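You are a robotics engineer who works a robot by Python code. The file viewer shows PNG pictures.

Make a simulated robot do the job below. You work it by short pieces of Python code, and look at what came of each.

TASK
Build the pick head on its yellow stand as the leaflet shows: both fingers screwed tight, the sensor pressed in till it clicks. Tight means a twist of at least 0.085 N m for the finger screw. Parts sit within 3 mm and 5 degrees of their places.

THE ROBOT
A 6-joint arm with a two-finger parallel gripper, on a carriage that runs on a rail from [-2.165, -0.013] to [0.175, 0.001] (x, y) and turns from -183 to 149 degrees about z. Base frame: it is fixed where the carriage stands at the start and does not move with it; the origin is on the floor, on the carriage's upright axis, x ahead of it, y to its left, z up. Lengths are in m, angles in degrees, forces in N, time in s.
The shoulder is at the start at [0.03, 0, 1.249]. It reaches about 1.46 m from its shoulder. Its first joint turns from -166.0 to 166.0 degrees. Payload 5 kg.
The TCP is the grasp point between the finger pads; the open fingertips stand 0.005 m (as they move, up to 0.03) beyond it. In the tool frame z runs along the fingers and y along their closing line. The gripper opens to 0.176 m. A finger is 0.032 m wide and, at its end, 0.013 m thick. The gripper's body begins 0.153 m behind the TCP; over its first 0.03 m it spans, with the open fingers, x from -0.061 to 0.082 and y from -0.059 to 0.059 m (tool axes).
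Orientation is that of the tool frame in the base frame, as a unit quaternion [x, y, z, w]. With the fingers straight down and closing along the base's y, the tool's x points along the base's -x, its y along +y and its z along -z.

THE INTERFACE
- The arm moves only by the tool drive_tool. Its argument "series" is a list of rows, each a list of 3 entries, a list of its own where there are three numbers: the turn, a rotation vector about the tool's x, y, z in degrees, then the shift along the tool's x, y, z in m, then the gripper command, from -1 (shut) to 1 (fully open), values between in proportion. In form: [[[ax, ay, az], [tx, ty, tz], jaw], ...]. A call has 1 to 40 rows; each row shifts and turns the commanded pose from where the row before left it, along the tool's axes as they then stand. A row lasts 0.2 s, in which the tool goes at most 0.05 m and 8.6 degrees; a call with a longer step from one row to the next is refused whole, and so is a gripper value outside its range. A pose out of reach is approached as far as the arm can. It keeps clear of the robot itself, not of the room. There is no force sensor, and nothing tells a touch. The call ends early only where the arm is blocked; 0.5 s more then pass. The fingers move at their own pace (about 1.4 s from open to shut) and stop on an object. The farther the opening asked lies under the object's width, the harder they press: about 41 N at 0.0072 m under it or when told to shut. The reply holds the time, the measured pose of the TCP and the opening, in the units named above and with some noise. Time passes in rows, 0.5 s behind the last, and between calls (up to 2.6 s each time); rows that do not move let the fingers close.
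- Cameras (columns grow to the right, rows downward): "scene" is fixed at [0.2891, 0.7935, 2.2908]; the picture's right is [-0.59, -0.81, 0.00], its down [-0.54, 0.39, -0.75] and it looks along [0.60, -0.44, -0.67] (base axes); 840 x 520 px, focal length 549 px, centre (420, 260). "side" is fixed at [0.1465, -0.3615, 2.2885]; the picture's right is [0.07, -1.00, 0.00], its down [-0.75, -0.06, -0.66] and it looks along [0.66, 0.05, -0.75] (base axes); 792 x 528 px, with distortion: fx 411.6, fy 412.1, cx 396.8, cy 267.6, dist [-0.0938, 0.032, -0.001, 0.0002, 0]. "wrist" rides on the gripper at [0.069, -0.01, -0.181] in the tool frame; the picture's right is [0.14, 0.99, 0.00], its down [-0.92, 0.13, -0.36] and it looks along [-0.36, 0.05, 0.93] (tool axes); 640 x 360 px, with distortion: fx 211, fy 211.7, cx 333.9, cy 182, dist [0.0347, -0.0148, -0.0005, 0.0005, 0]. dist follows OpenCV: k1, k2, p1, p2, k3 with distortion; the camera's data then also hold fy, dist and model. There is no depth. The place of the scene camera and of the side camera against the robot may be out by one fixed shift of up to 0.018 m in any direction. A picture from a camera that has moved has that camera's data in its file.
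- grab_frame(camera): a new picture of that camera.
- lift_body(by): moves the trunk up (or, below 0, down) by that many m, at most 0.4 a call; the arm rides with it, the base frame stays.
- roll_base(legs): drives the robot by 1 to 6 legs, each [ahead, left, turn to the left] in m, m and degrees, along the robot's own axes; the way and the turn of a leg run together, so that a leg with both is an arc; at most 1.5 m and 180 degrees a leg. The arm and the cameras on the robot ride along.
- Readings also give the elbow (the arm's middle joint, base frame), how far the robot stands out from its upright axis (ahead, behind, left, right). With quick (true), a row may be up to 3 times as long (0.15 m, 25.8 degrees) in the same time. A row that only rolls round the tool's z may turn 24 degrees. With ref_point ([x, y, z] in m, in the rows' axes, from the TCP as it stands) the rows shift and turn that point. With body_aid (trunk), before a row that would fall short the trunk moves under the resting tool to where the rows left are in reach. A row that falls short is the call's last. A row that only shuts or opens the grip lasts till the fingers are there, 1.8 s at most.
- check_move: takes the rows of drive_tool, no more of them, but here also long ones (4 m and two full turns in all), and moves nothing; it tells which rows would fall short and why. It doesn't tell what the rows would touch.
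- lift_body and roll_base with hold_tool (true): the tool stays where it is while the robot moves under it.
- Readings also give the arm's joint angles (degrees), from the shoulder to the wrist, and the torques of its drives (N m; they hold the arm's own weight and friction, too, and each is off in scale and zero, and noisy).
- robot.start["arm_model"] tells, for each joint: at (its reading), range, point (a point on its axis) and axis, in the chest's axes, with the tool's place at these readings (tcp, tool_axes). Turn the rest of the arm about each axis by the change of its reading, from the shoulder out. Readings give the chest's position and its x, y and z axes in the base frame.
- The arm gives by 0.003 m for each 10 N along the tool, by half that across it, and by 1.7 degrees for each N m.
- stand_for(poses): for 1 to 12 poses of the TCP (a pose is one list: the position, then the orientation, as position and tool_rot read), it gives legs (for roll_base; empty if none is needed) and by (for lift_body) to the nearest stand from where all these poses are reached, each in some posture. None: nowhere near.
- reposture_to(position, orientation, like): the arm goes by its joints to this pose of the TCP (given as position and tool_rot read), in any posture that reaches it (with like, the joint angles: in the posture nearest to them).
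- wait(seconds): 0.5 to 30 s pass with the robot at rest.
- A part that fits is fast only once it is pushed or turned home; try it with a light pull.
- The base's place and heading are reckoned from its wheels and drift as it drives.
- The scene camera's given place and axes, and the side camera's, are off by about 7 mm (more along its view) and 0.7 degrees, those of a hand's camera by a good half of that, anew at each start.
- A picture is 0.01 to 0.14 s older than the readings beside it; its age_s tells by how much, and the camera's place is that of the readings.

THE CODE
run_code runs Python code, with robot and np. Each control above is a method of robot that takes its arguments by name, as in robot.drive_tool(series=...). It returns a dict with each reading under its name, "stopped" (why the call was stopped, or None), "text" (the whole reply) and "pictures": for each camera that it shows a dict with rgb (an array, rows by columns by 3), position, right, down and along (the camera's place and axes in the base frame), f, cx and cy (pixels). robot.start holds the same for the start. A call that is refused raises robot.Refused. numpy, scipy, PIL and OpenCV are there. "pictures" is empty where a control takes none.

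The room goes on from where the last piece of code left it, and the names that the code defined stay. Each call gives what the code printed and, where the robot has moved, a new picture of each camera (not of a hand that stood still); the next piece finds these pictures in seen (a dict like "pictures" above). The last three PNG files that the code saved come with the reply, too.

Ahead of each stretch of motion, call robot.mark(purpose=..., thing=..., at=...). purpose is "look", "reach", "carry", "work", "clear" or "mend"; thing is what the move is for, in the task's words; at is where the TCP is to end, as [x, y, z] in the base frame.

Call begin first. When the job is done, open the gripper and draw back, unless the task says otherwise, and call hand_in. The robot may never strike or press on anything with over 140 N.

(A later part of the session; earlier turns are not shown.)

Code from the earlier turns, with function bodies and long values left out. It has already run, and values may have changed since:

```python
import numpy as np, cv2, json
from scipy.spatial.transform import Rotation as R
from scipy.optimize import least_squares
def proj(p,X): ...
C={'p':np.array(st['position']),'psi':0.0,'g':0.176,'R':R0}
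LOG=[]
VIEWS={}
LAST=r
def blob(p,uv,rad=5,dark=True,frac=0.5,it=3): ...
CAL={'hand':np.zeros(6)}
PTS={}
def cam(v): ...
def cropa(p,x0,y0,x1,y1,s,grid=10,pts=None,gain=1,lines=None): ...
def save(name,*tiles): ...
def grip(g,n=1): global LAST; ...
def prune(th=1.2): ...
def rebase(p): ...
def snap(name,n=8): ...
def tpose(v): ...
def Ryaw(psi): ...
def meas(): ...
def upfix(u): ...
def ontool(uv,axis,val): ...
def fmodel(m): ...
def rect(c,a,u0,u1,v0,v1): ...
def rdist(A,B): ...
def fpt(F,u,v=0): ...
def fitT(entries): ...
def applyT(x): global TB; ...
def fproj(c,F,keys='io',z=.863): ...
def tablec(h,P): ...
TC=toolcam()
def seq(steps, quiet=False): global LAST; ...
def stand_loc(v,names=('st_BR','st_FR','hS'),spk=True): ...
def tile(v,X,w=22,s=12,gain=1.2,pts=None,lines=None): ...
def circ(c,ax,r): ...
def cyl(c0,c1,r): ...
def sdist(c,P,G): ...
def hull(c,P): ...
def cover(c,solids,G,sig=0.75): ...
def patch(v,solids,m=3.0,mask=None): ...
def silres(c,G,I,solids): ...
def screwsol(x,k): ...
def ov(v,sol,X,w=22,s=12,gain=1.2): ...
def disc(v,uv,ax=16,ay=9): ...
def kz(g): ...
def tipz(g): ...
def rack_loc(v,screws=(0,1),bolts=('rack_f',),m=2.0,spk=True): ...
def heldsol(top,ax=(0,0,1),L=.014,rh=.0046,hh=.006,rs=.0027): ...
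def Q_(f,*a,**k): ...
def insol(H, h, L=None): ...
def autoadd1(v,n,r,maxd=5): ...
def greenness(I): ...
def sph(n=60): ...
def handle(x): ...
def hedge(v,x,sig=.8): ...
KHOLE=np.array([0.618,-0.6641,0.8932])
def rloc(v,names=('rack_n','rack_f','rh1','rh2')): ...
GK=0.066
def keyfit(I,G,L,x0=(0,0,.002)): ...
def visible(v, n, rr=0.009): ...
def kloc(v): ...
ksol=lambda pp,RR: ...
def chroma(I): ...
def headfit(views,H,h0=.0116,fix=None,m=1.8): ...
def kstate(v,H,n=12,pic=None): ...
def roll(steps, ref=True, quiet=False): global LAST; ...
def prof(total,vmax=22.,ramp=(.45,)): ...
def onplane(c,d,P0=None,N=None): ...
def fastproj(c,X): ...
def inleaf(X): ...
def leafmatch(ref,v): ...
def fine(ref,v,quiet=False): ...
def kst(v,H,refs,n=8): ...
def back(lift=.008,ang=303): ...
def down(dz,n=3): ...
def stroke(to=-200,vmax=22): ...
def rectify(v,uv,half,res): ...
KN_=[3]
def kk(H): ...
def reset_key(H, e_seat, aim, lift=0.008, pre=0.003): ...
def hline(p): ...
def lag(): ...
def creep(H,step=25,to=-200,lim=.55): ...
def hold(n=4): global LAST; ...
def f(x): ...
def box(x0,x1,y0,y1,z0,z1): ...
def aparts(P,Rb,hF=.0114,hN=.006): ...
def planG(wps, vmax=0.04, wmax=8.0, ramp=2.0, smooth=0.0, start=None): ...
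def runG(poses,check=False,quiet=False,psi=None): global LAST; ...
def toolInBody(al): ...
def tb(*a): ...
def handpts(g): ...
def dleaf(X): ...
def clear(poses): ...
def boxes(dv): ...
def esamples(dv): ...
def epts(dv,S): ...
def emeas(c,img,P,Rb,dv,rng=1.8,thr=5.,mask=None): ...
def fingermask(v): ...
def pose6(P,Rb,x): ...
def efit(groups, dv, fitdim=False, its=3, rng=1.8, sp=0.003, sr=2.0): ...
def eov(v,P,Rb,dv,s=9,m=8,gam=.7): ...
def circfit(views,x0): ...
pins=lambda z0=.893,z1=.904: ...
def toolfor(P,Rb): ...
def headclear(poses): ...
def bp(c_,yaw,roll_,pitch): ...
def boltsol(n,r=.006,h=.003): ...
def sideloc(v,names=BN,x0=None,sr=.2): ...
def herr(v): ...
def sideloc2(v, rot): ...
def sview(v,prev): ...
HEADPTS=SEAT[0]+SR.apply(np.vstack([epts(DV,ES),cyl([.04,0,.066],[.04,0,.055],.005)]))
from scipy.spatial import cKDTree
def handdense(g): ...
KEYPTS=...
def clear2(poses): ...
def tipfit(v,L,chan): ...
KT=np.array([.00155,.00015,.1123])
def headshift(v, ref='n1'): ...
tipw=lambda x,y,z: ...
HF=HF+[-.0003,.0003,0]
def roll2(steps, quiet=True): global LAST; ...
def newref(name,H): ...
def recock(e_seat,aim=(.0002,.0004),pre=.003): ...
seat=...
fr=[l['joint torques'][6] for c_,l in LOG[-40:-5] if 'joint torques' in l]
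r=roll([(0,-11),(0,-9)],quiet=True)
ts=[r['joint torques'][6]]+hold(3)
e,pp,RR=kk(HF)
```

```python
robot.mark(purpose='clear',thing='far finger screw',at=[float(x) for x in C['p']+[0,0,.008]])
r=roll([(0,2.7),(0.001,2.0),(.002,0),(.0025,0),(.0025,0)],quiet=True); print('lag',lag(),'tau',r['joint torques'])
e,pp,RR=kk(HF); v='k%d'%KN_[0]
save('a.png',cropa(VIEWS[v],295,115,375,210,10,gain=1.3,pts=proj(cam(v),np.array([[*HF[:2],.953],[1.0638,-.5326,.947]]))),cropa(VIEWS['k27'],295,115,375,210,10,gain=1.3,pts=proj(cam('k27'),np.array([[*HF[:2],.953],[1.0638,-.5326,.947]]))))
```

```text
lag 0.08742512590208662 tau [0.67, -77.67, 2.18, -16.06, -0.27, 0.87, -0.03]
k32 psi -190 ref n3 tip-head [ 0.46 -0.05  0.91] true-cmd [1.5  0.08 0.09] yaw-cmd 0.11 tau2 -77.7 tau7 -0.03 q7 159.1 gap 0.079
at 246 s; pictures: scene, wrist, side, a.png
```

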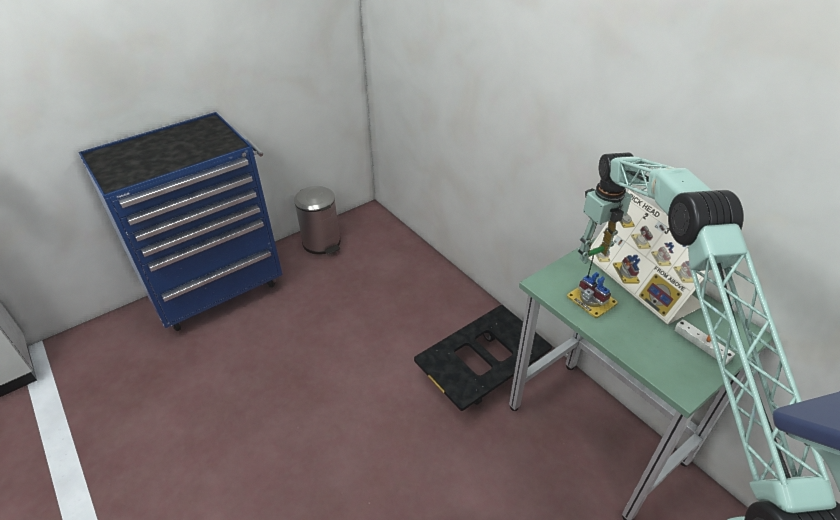

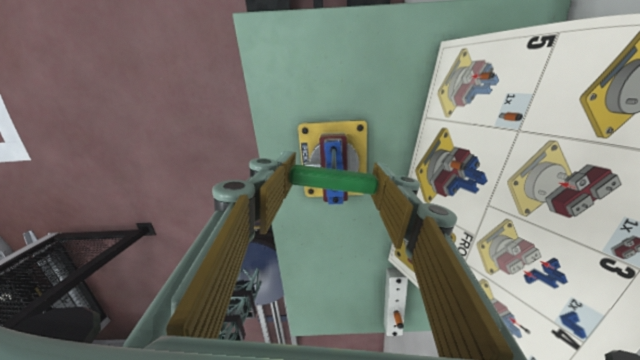

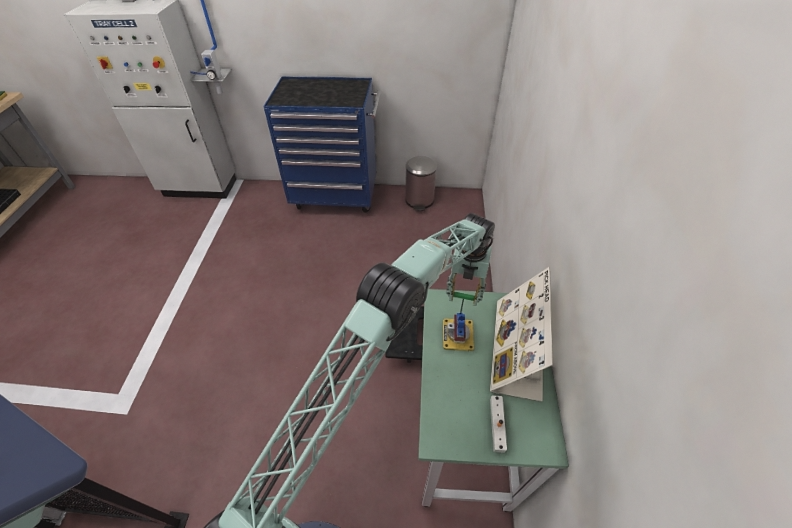

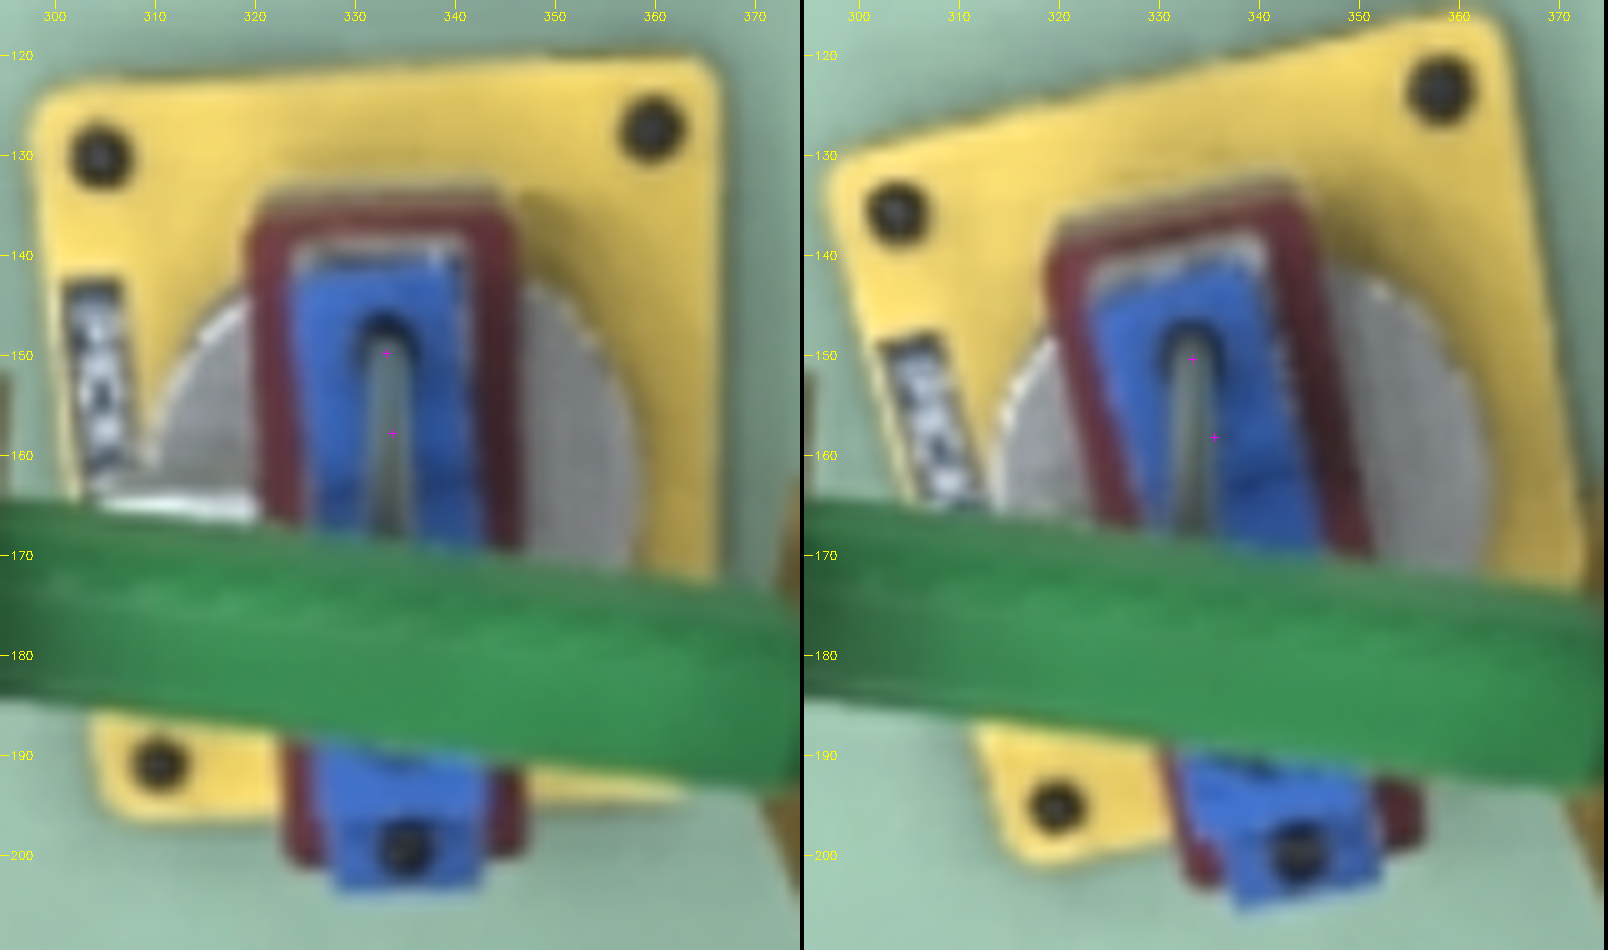

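```python
for vv in('k27',v):
    c=cam(vv); u=proj(c,np.array([.9977,-.5322,.952])); print(vv,'near screw head px offset',np.round(blob(VIEWS[vv],u,5.5)-u,2))
pp,RR=tpose(v)
tgt=KHOLE-Ryaw(.5).apply(KT)+[-.0008,.0005,.007]
robot.mark(purpose='carry',thing='hex key back into its rack',at=[float(x) for x in tgt-[0,0,.033]])
C['R']=R.from_euler('z',.15,degrees=True)*C['R']; C['psi']+=.15
p0=C['p'].copy()
if np.linalg.norm(blob(VIEWS[v],u,5.5)-u)<.8:
    way=planG([(p0+[0,0,.022],C['R'],GK),(p0+[-.006,.002,.046],Ryaw(-180),GK),(np.array([.98,-.535,1.122]),Ryaw(-140),GK),(np.array([.80,-.585,1.095]),Ryaw(-65),GK),(np.array([tgt[0]+.004,tgt[1]+.002,1.06]),Ryaw(0),GK),(tgt,Ryaw(.5),GK)],smooth=.8,wmax=8.3)
    T=cKDTree(np.vstack([HEADPTS,KEYPTS[34*2:]])); print([int(T.query(w[0]+w[1].apply(KT))[0]*1e3) for w in way]); print([int(dleaf(w[0]+w[1].apply(handpts(.08))).min()*1e3) for w in way])
    r=runG(way,psi=.5)
    p=snap('m18'); pp,RR=Q_(rloc,'m18'); print('tip-hole mm',np.round((pp+RR.apply(KT)-KHOLE)*1e3,2),'true-cmd',np.round((pp-C['p'])*1e3,2),(RR*C['R'].inv()).as_rotvec(degrees=True))
    c=cam('m18'); save('a.png',cropa(p,310,120,360,170,14,pts=proj(c,np.array([KHOLE,PTS['rack_n']])),lines=[hull(TC,cyl([.001,0,0],KT,.0022))]))
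```

```text
k27 near screw head px offset [-0.07 -0.21]
k32 near screw head px offset [ 0.03 -0.29]
[9, 17, 20, 22, 23, 25, 35, 50, 66, 76, 90, 105, 123, 141, 160, 176, 155, 131, 107, 84, 62, 44, 32, 33, 37, 42, 41]
[180, 191, 196, 195, 193, 192, 192, 191, 187, 184, 181, 178, 174, 160, 147, 136, 127, 118, 114, 113, 116, 122, 131, 139, 146, 146, 143]
t 252.3 pos [ 0.6203 -0.6639  1.0123] dev mm [ 1.5 -0.2 -0.2] yaw 0.00 (cmd 0.50) tilt [-0.34  0.11] gap 0.079 stop None
   q [57.5, 42.6, 0.0, 101.0, -0.5, 36.6, -57.2] tau [1.34, -61.55, 1.54, -9.87, -0.38, 1.0, -0.03]
m18 camera data - reading mm [-0.4 -0.2  0.2]
tip-hole mm [-1.22  0.17  7.23] true-cmd [ 0.44 -0.44  0.22] [ 0.046   0.4406 -0.4633]
at 252 s; pictures: scene, wrist, side, a.png
```

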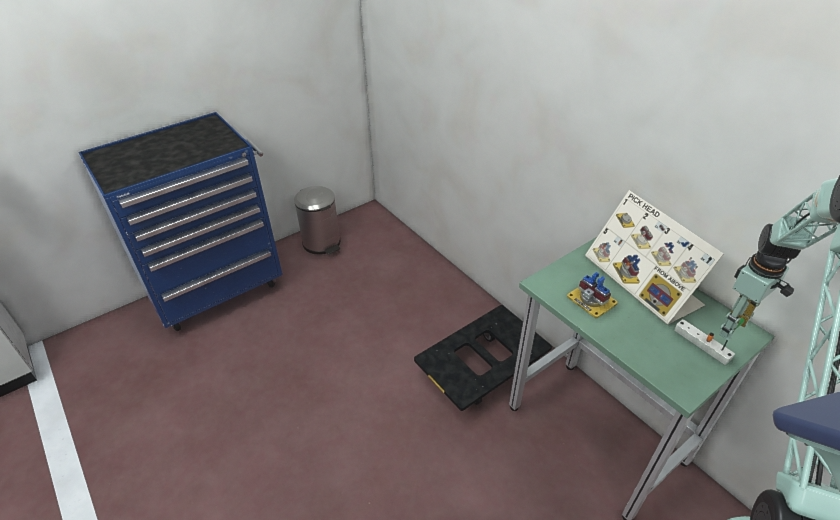

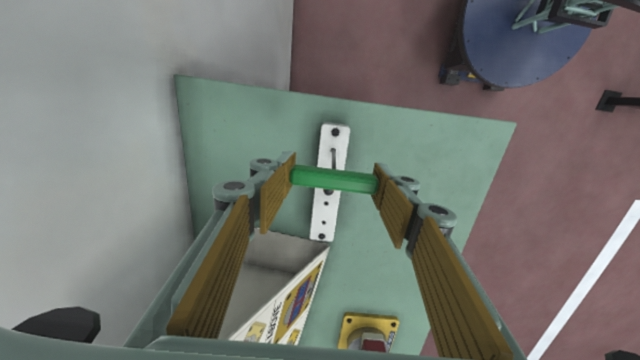

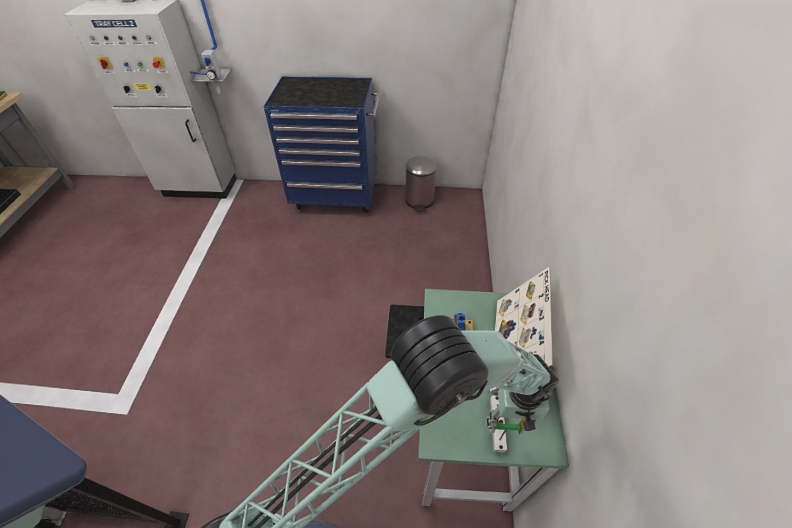

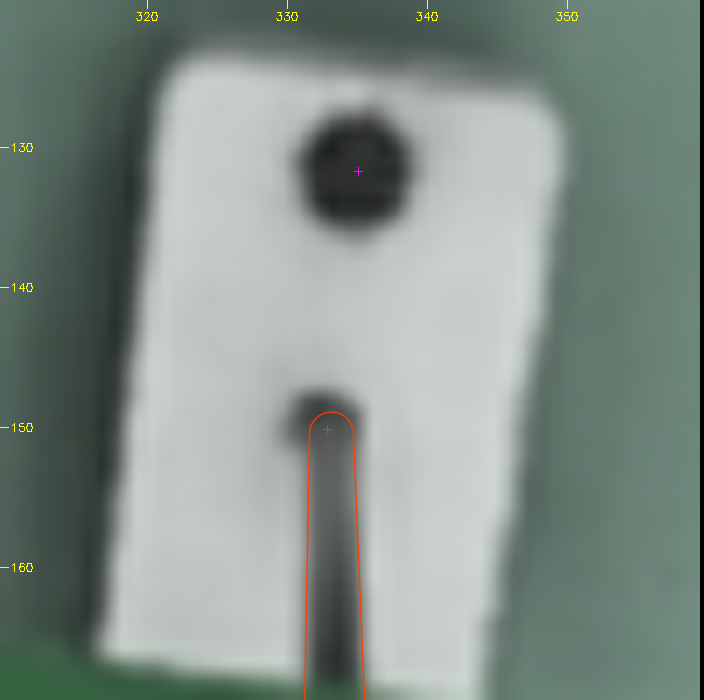

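```python
C['p']=pp.copy(); C['R']=RR; Rk=Ryaw(.5); at=lambda dz:(KHOLE+[0,-.0004,dz]-Rk.apply(KT),Rk,GK)
r=runG([at(.005),at(0),at(-.006)],psi=.5)
p=snap('m19',6); pp,RR=Q_(rloc,'m19'); e=pp+RR.apply(KT)-KHOLE; print('tip-hole mm',np.round(e*1e3,2),'true-cmd',np.round((pp-C['p'])*1e3,2))
if e[2]<-.004:
    d=-.0259-e[2]; r=seq([([0,0,d*.42],0,GK),([0,0,d*.38],0,GK),([0,0,d*.2],0,GK)])
    robot.mark(purpose='clear',thing='hex key',at=[.618,-.664,1.02]); grip(.1)
    p=snap('m20',16); pp,RR=Q_(rloc,'m20'); print(pp,np.round((pp-C['p'])*1e3,2),(RR*C['R'].inv()).as_rotvec(degrees=True))
    save('a.png',cropa(p,280,120,385,260,8))
```

```text
t 253.4 pos [ 0.6206 -0.6637  0.9997] dev mm [1.  0.9 0.2] yaw 0.57 (cmd 0.50) tilt [0.11 0.  ] gap 0.079 stop None
   q [57.6, 43.3, 0.0, 101.5, 0.1, 35.0, -58.4] tau [-0.04, -62.45, 2.22, -10.02, -0.28, 1.12, -0.25]
m19 camera data - reading mm [-0.7  1.2  1.1]
tip-hole mm [ 0.63  0.07 -5.12] true-cmd [0.45 0.61 0.88]
t 254.2 pos [ 0.6212 -0.6637  0.9803] dev mm [1.6 0.9 1.6] yaw 0.57 (cmd 0.50) tilt [0.23 0.  ] gap 0.079 stop None
   q [57.7, 44.8, 0.0, 101.6, 0.4, 33.6, -58.7] tau [0.8, -61.11, 1.47, -8.86, -0.32, 0.86, -0.04]
t 254.9 pos [ 0.6212 -0.6633  0.9802] dev mm [1.6 1.3 1.5] yaw 0.80 (cmd 0.50) tilt [0.11 0.  ] gap 0.0994 stop None
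   q [57.7, 44.7, 0.0, 101.7, 0.4, 33.4, -58.9] tau [1.32, -61.04, 1.63, -8.86, -0.56, 1.17, 0.11]
m20 camera data - reading mm [-1.2  0.4 -1.9]
[ 0.62   -0.6643  0.9797] [0.41 0.29 1.01] [ 0.0526 -0.1266  0.3262]
at 256 s; pictures: scene, wrist, side, a.png
```

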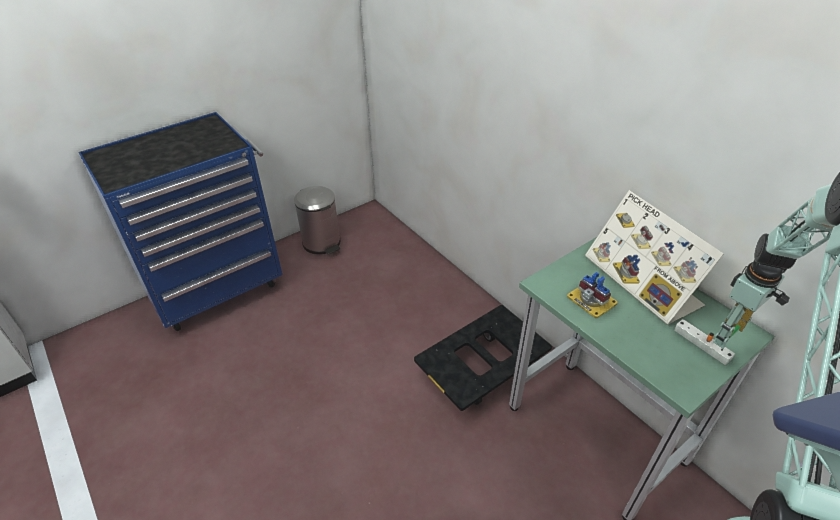

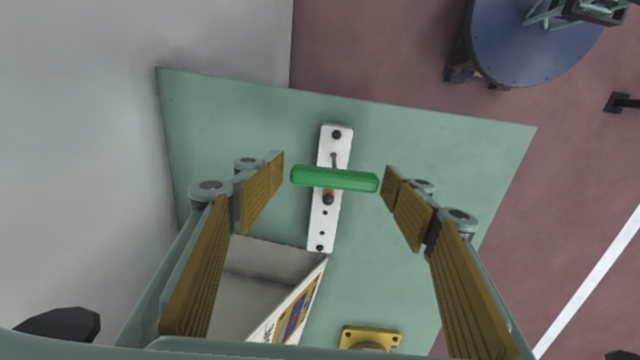

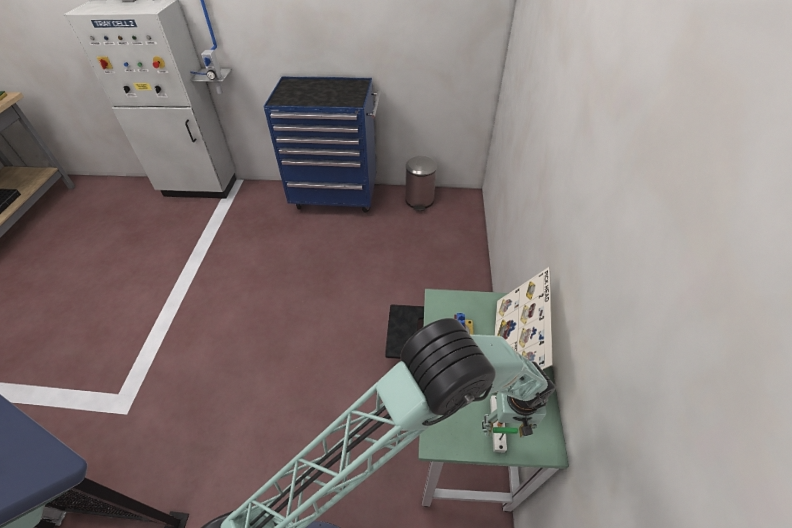

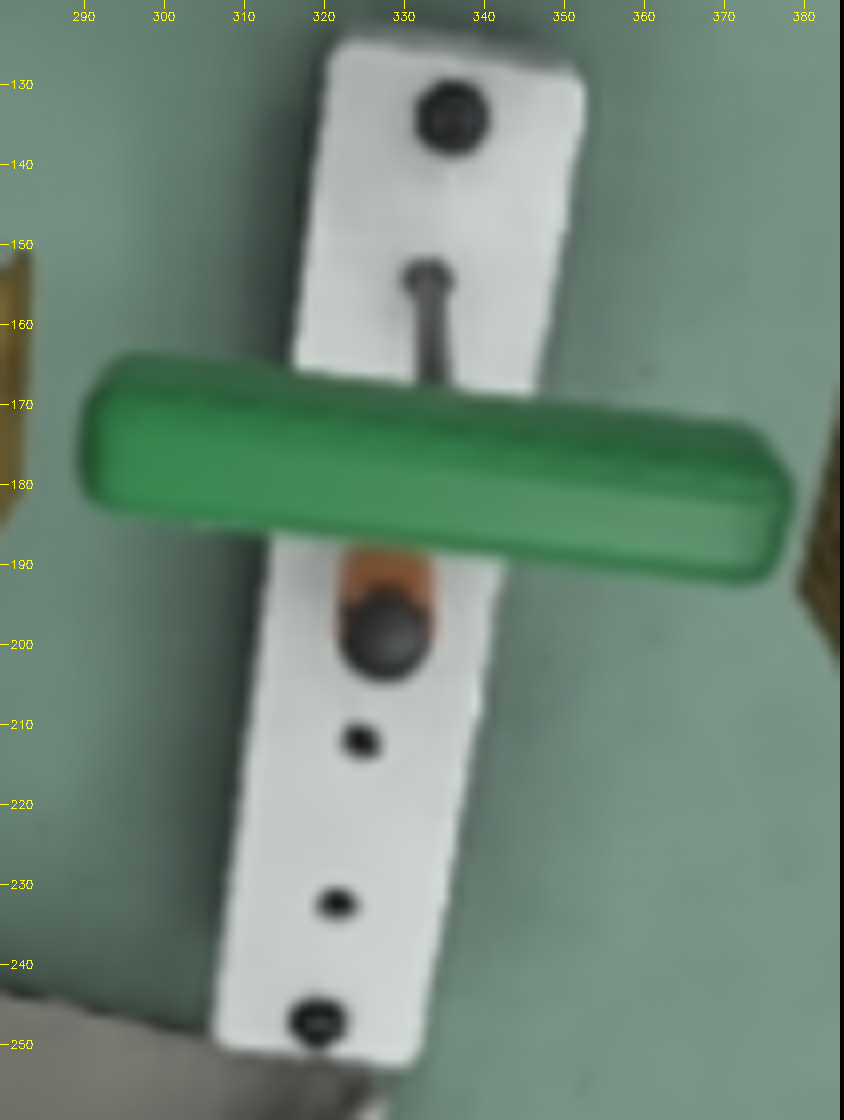

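```python
def sens(x): return [cyl([x[0],x[1],x[2]],[x[0],x[1],x[3]],x[5]),cyl([x[0],x[1],x[3]],[x[0],x[1],x[4]],x[6]),cyl([x[0],x[1],.8932],[x[0],x[1],x[2]],x[7])]
SX0=np.array([.666,-.6647,.897,.920,.926,.007,.006,.0045])
T=[]
for v in('w27','w28','w31','w37','w38','w40','m14','m17','n4','m12'):
    c=cam(v); u=proj(c,np.vstack(sens(SX0))); m=(u.min(0)+u.max(0))/2
    T.append(cropa(VIEWS[v],m[0]-19,m[1]-19,m[0]+19,m[1]+19,10,lines=[hull(c,s) for s in sens(SX0)],gain=1.2))
save('a.png',*T[:5]); save('b.png',*T[5:])
```

```text
at 256 s; pictures: a.png, b.png
```

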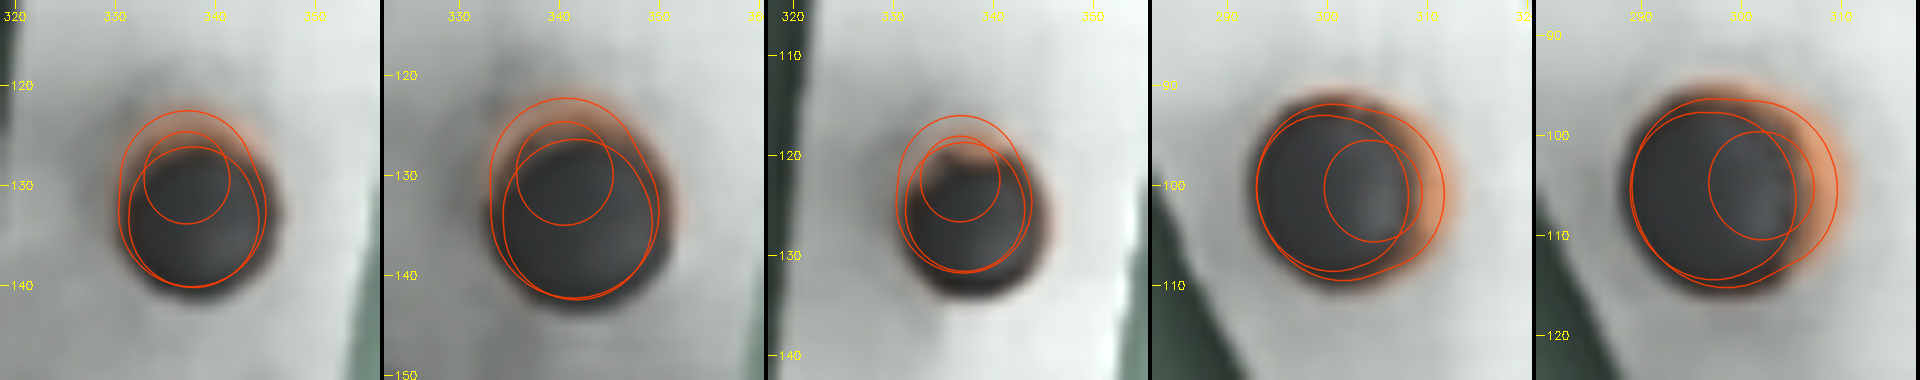

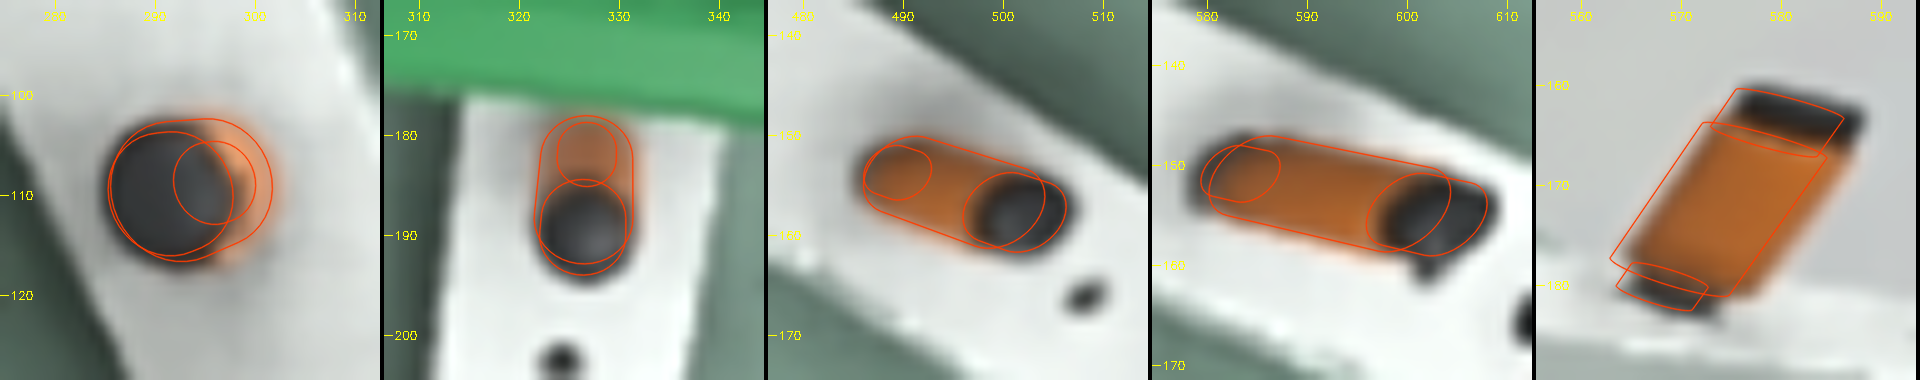

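```python
def sens2(x):
    a=lambda z:[x[0]+x[8]*(z-.91)/.03,x[1]+x[9]*(z-.91)/.03,z]
    return [cyl(a(x[2]),a(x[3]),x[5]),cyl(a(x[3]),a(x[4]),x[6]),cyl(a(.8932),a(x[2]),x[7])]
def tricover(c,sol,G,above=True):
    ao,ac,as_=[cover(c,[s],G)[0] for s in sol]
    return np.c_[ac,ao*(1-ac),as_*(1-ao)*(1-ac),(1-as_)*(1-ao)*(1-ac)]
def sres(c,sol,G,I):
    W=tricover(c,sol,G); Gc=G-G.mean(0); A=np.c_[W[:,0]+W[:,2],W[:,1],W[:,1]*Gc[:,0],W[:,1]*Gc[:,1],W[:,3],W[:,3]*Gc[:,0],W[:,3]*Gc[:,1]]
    J=np.c_[I[:,0],I[:,2]]; return (A@np.linalg.lstsq(A,J,rcond=None)[0]-J).ravel()/12
x=np.r_[.6663,-.6642,.897,.920,.926,.008,.007,.005,0,0]; vs=['w27','w28','w37','w38','w40','m14','m20','m17','m12']; o2=np.zeros(4)
for it in range(2):
    pt=[patch(v,sens2(x),2.5,(lambda G:G[:,1]>189.5) if v=='m20' else (lambda G:G[:,1]>178.5) if v=='m14' else None) for v in vs]
    def f(y):
        sol=sens2(y[:10]); res=[sres(c,sol,G+(y[10:12]*1e3 if v=='m12' else y[12:14]*1e3 if v=='m17' else 0),I) for v,(c,G,I) in zip(vs,pt)]
        return np.concatenate(res+[y[10:12]/.002,y[12:14]/.0002,y[8:10]/.0005])
    s=least_squares(f,np.r_[x,o2],x_scale=1e-3); x=s.x[:10]; o2=s.x[10:]
print(x.round(4),o2*1e3); SXX=x
T=[]
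for v in vs:
    c=cam(v); u=proj(c,np.vstack(sens2(x))); m=(u.min(0)+u.max(0))/2
    T.append(cropa(VIEWS[v],m[0]-19,m[1]-19,m[0]+19,m[1]+19,10,lines=[hull(c,s)-(o2[:2]*1e3 if v=='m12' else 0) for s in sens2(x)],gain=1.2))
save('a.png',*T[:5]); save('b.png',*T[5:])
save('c.png',cropa(VIEWS['k32'],425,35,545,210,7),cropa(VIEWS['n2'],415,45,510,150,10))
```

```text
[ 0.6662 -0.6642  0.8987  0.9221  0.9275  0.0076  0.0065  0.0052 -0.0002
 -0.0002] [-1.1118 -0.5775 -0.175   0.1141]
at 256 s; pictures: a.png, b.png, c.png
```

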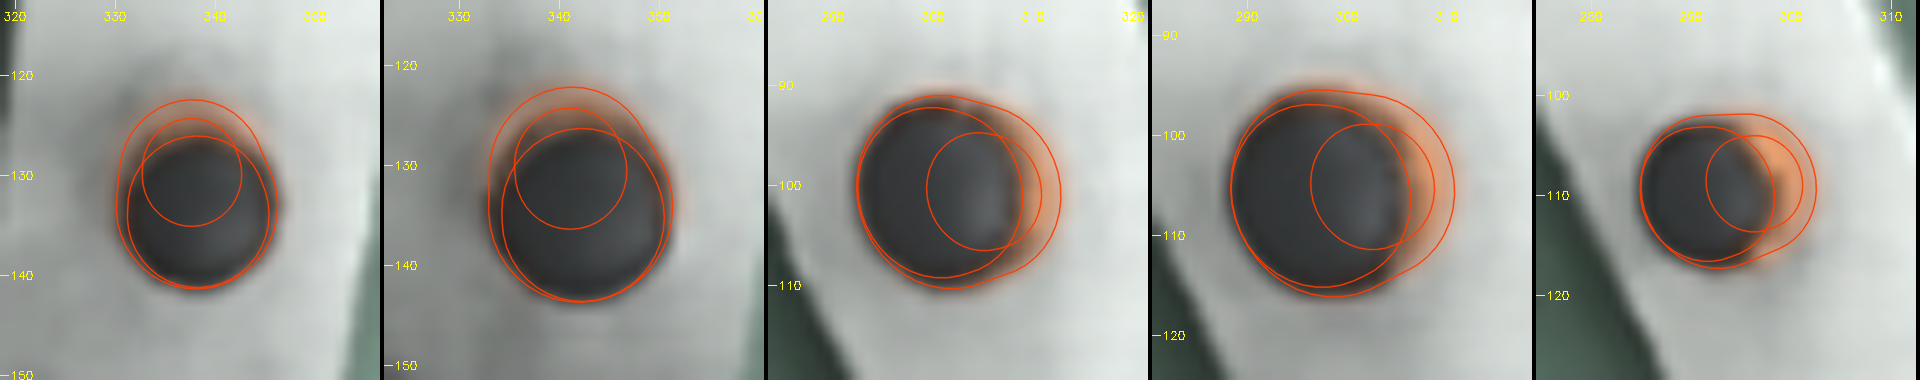

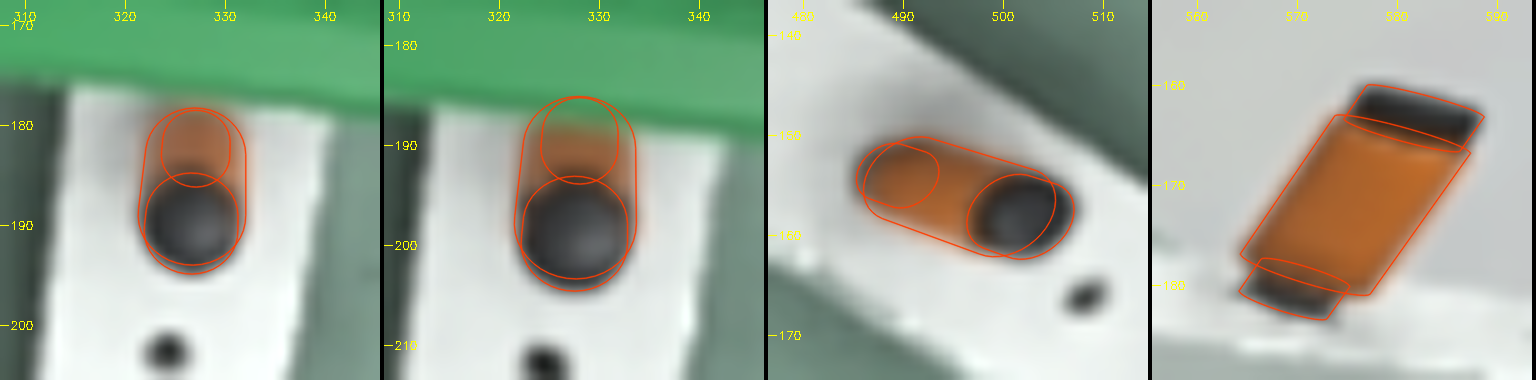

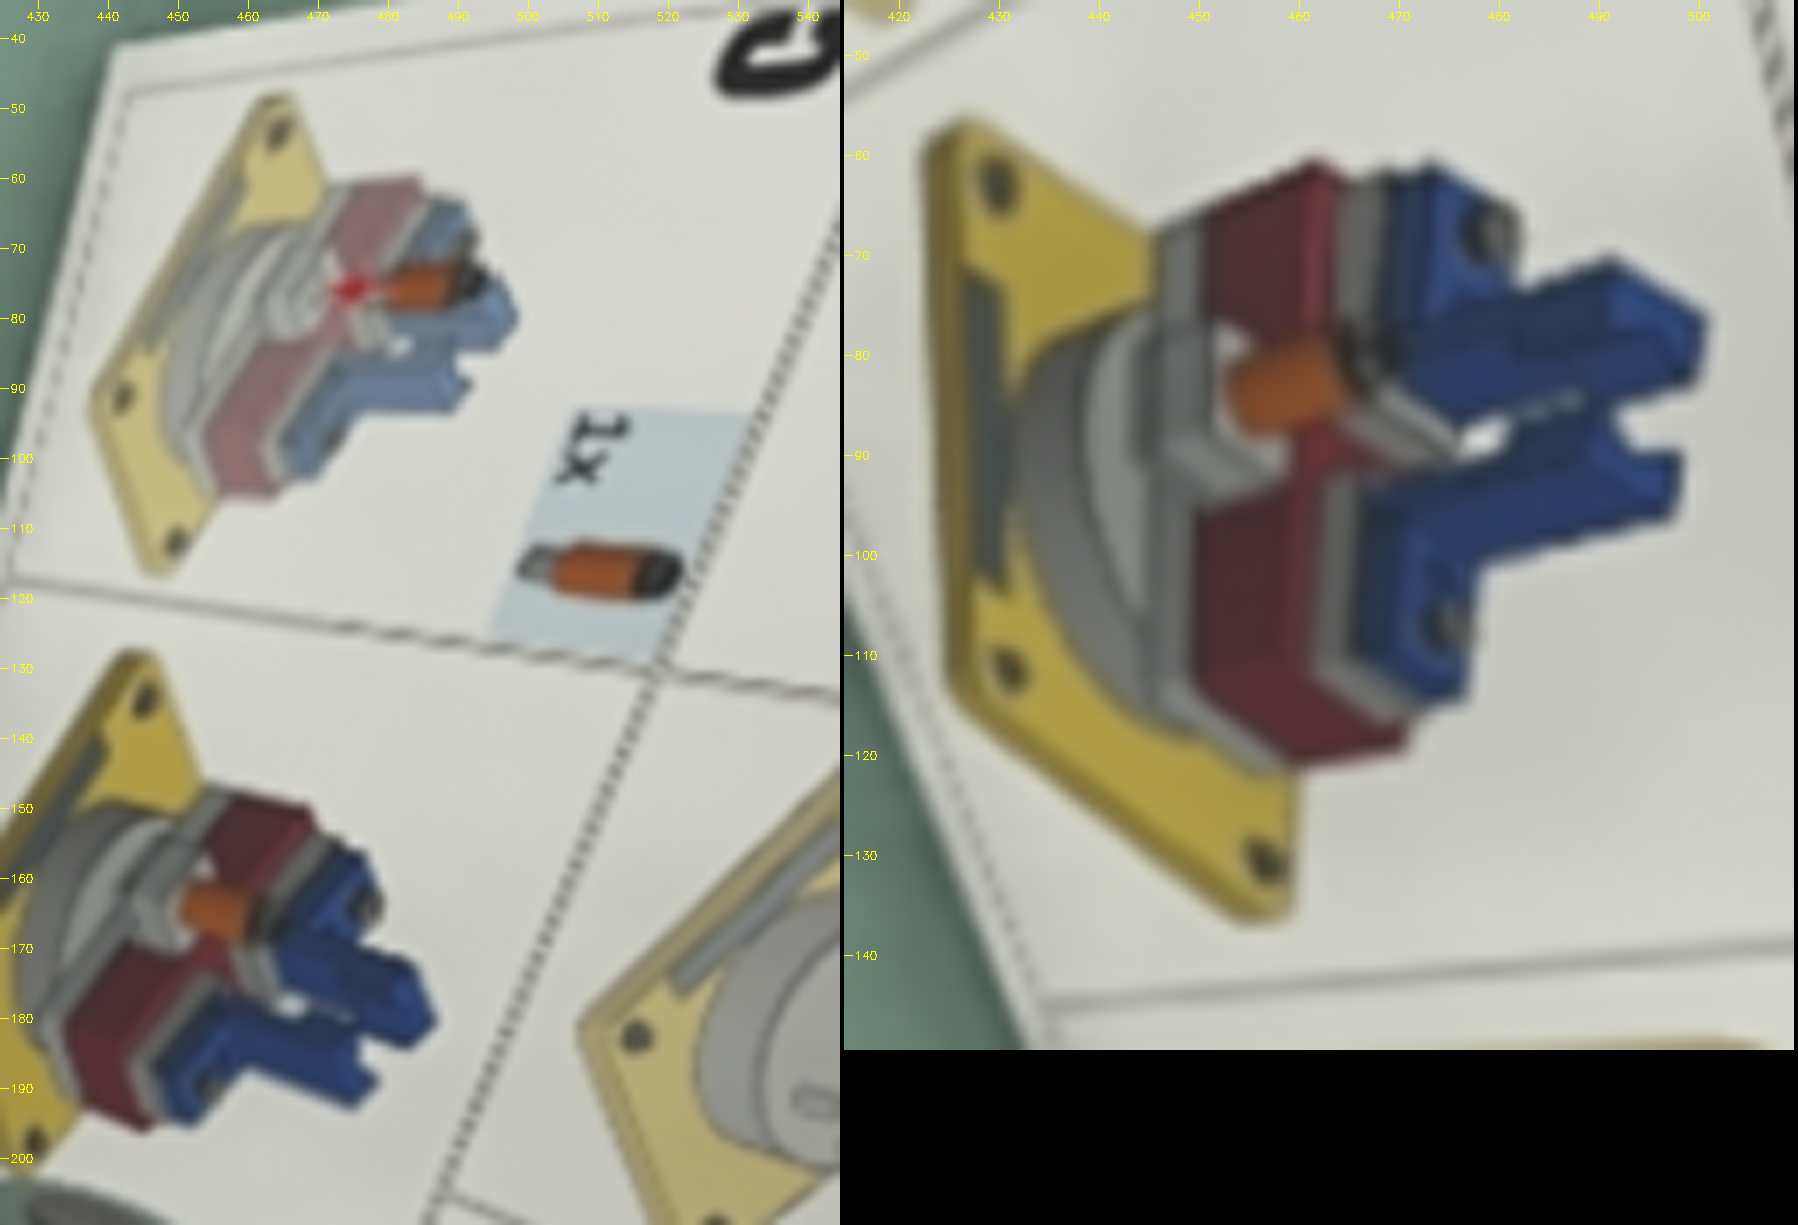

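```python
pp,RR=tpose('m20'); C['p']=pp.copy(); C['R']=RR; Rs=Ryaw(.5)
SG=np.array([SXX[0]-.005,SXX[1],SXX[2]+.006+tipz(.015)]); print(SG,tipz(.015),tipz(.034))
robot.mark(purpose='reach',thing='sensor',at=[float(x) for x in SG])
way=planG([(np.array([.654,-.6642,.979]),Rs,.1),(np.array([SG[0],SG[1],.970]),Rs,.06),(np.array([SG[0],SG[1],.953]),Rs,.034)],vmax=.018,smooth=.4)
KEYPTS=KEYPTS[:68]; clear2(way)
r=runG(way,psi=.5)
p=snap('s1',12); pp,RR=Q_(rloc,'s1'); print('true-cmd',np.round((pp-C['p'])*1e3,2),(RR*C['R'].inv()).as_rotvec(degrees=True))
c=cam('s1'); save('a.png',cropa(p,290,110,380,215,9,lines=[hull(c,s) for s in sens2(SXX)],gain=1.2))
```

```text
[ 0.6612 -0.6642  0.9262] 0.021462583637405948 0.02279797237255734
[ 0.624 -0.664  0.98 ] g 0.100 leaf 132 bench 97 head 349 key/sensor 10
[ 0.636 -0.664  0.979] g 0.100 leaf 121 bench 96 head 338 key/sensor 10
[ 0.651 -0.664  0.978] g 0.100 leaf 108 bench 95 head 322 key/sensor 11
[ 0.66  -0.664  0.968] g 0.058 leaf 98 bench 82 head 314 key/sensor 15
[ 0.661 -0.664  0.957] g 0.040 leaf 95 bench 71 head 313 key/sensor 16
[ 0.661 -0.664  0.953] g 0.034 leaf 94 bench 67 head 313 key/sensor 16
t 257.2 pos [ 0.662  -0.6634  0.953 ] dev mm [0.8 0.8 0. ] yaw 0.57 (cmd 0.50) tilt [0.11 0.  ] gap 0.0335 stop None
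   q [55.2, 47.7, 0.0, 98.7, 0.1, 33.4, -55.9] tau [0.56, -64.97, 1.64, -9.14, -0.4, 1.04, -0.11]
s1 camera data - reading mm [0.1 2.8 0.8]
true-cmd [-0.42  0.57 -0.24] [ 0.0067 -0.1122  0.0641]
at 257 s; pictures: scene, wrist, side, a.png
```

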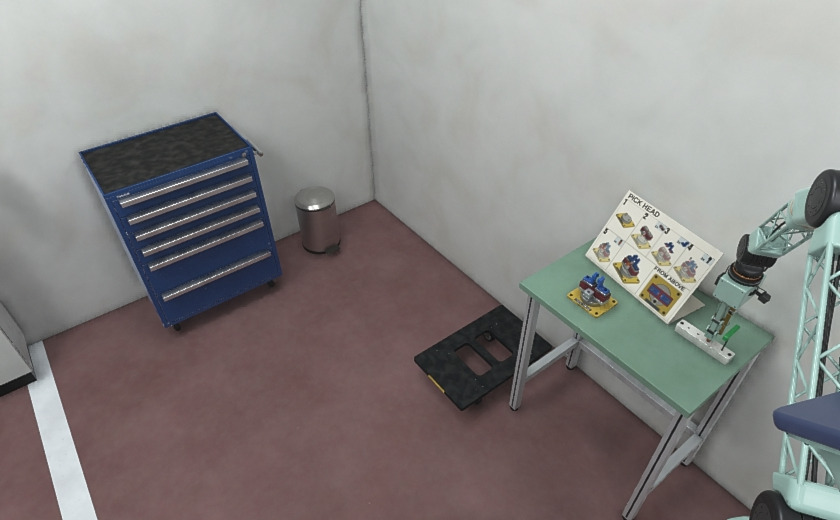

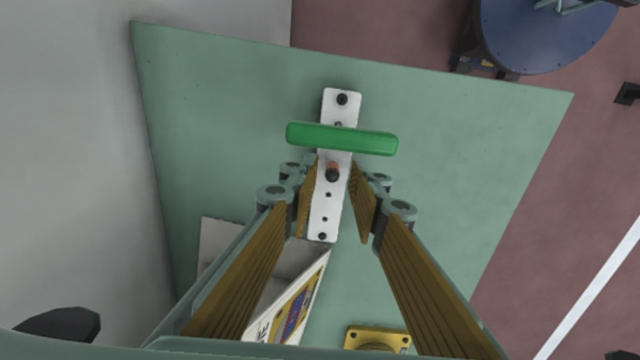

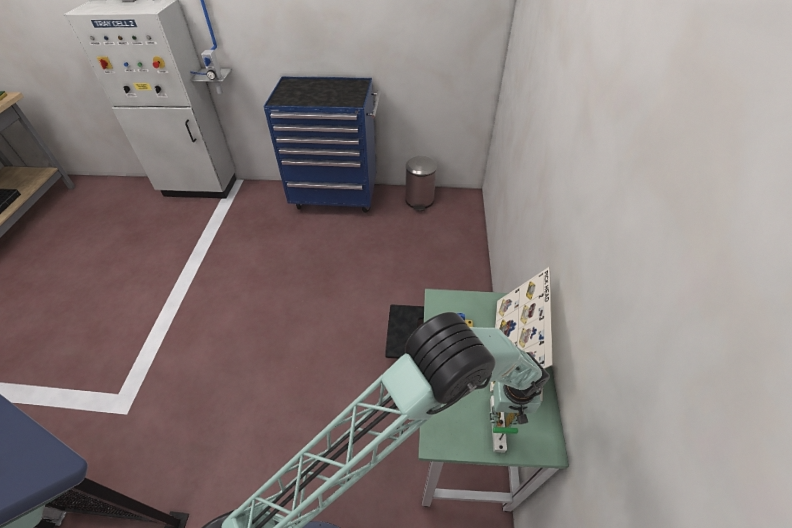

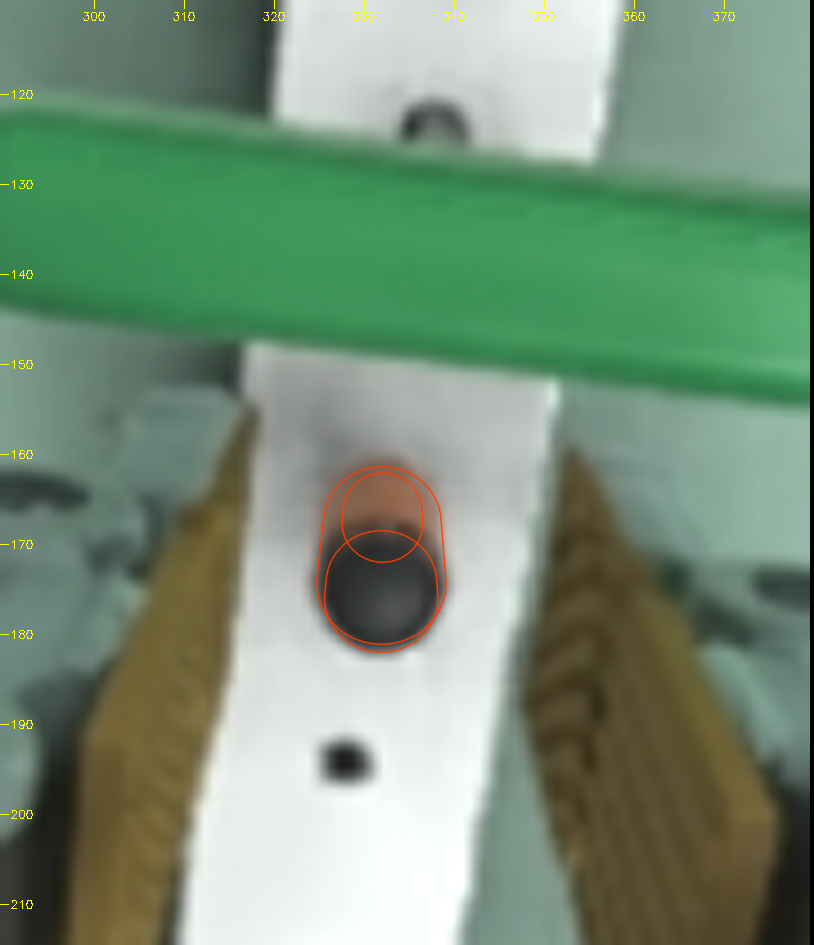

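```python
r=seq([([.0003,-.0008,-.008],0,.032),([0,0,-.012],0,.029),([0,0,-.0066],0,.027)])
p=snap('s2',12); pp,RR=Q_(rloc,'s2',('rack_f','rh1','rh2')); print('true',pp,'sensor in tool',RR.inv().apply(np.r_[SXX[:2],SXX[2]]-pp)*1e3)
grip(.004)
p=snap('s3',16); CAL['s3']=CAL['s2'].copy(); 
save('a.png',cropa(VIEWS['s2'],305,140,360,215,12,lines=[hull(cam('s2'),s) for s in sens2(SXX)],gain=1.2),cropa(p,305,140,360,215,12,lines=[hull(cam('s3'),s) for s in sens2(SXX)],gain=1.2))
```

```text
t 258.2 pos [ 0.6611 -0.6637  0.9256] dev mm [-0.4  1.3 -0.8] yaw 0.57 (cmd 0.50) tilt [0.11 0.12] gap 0.0273 stop None
   q [55.1, 49.6, 0.0, 98.6, 0.2, 31.8, -55.9] tau [-0.44, -66.38, 1.7, -9.07, -0.5, 1.05, 0.06]
s2 camera data - reading mm [1.8 2.  1.6]
true [ 0.6619 -0.664   0.9263] sensor in tool [-4.3121 -0.3065 27.655 ]
t 258.9 pos [ 0.6611 -0.6636  0.9258] dev mm [-0.4  1.4 -0.6] yaw 0.57 (cmd 0.50) tilt [0.11 0.  ] gap 0.0158 stop None
   q [55.1, 49.6, 0.0, 98.6, 0.2, 31.8, -55.9] tau [1.11, -65.27, 2.82, -9.49, -0.61, 0.85, 0.04]
s3 camera data - reading mm [1.8 1.9 1.6]
at 259 s; pictures: scene, wrist, side, a.png
```

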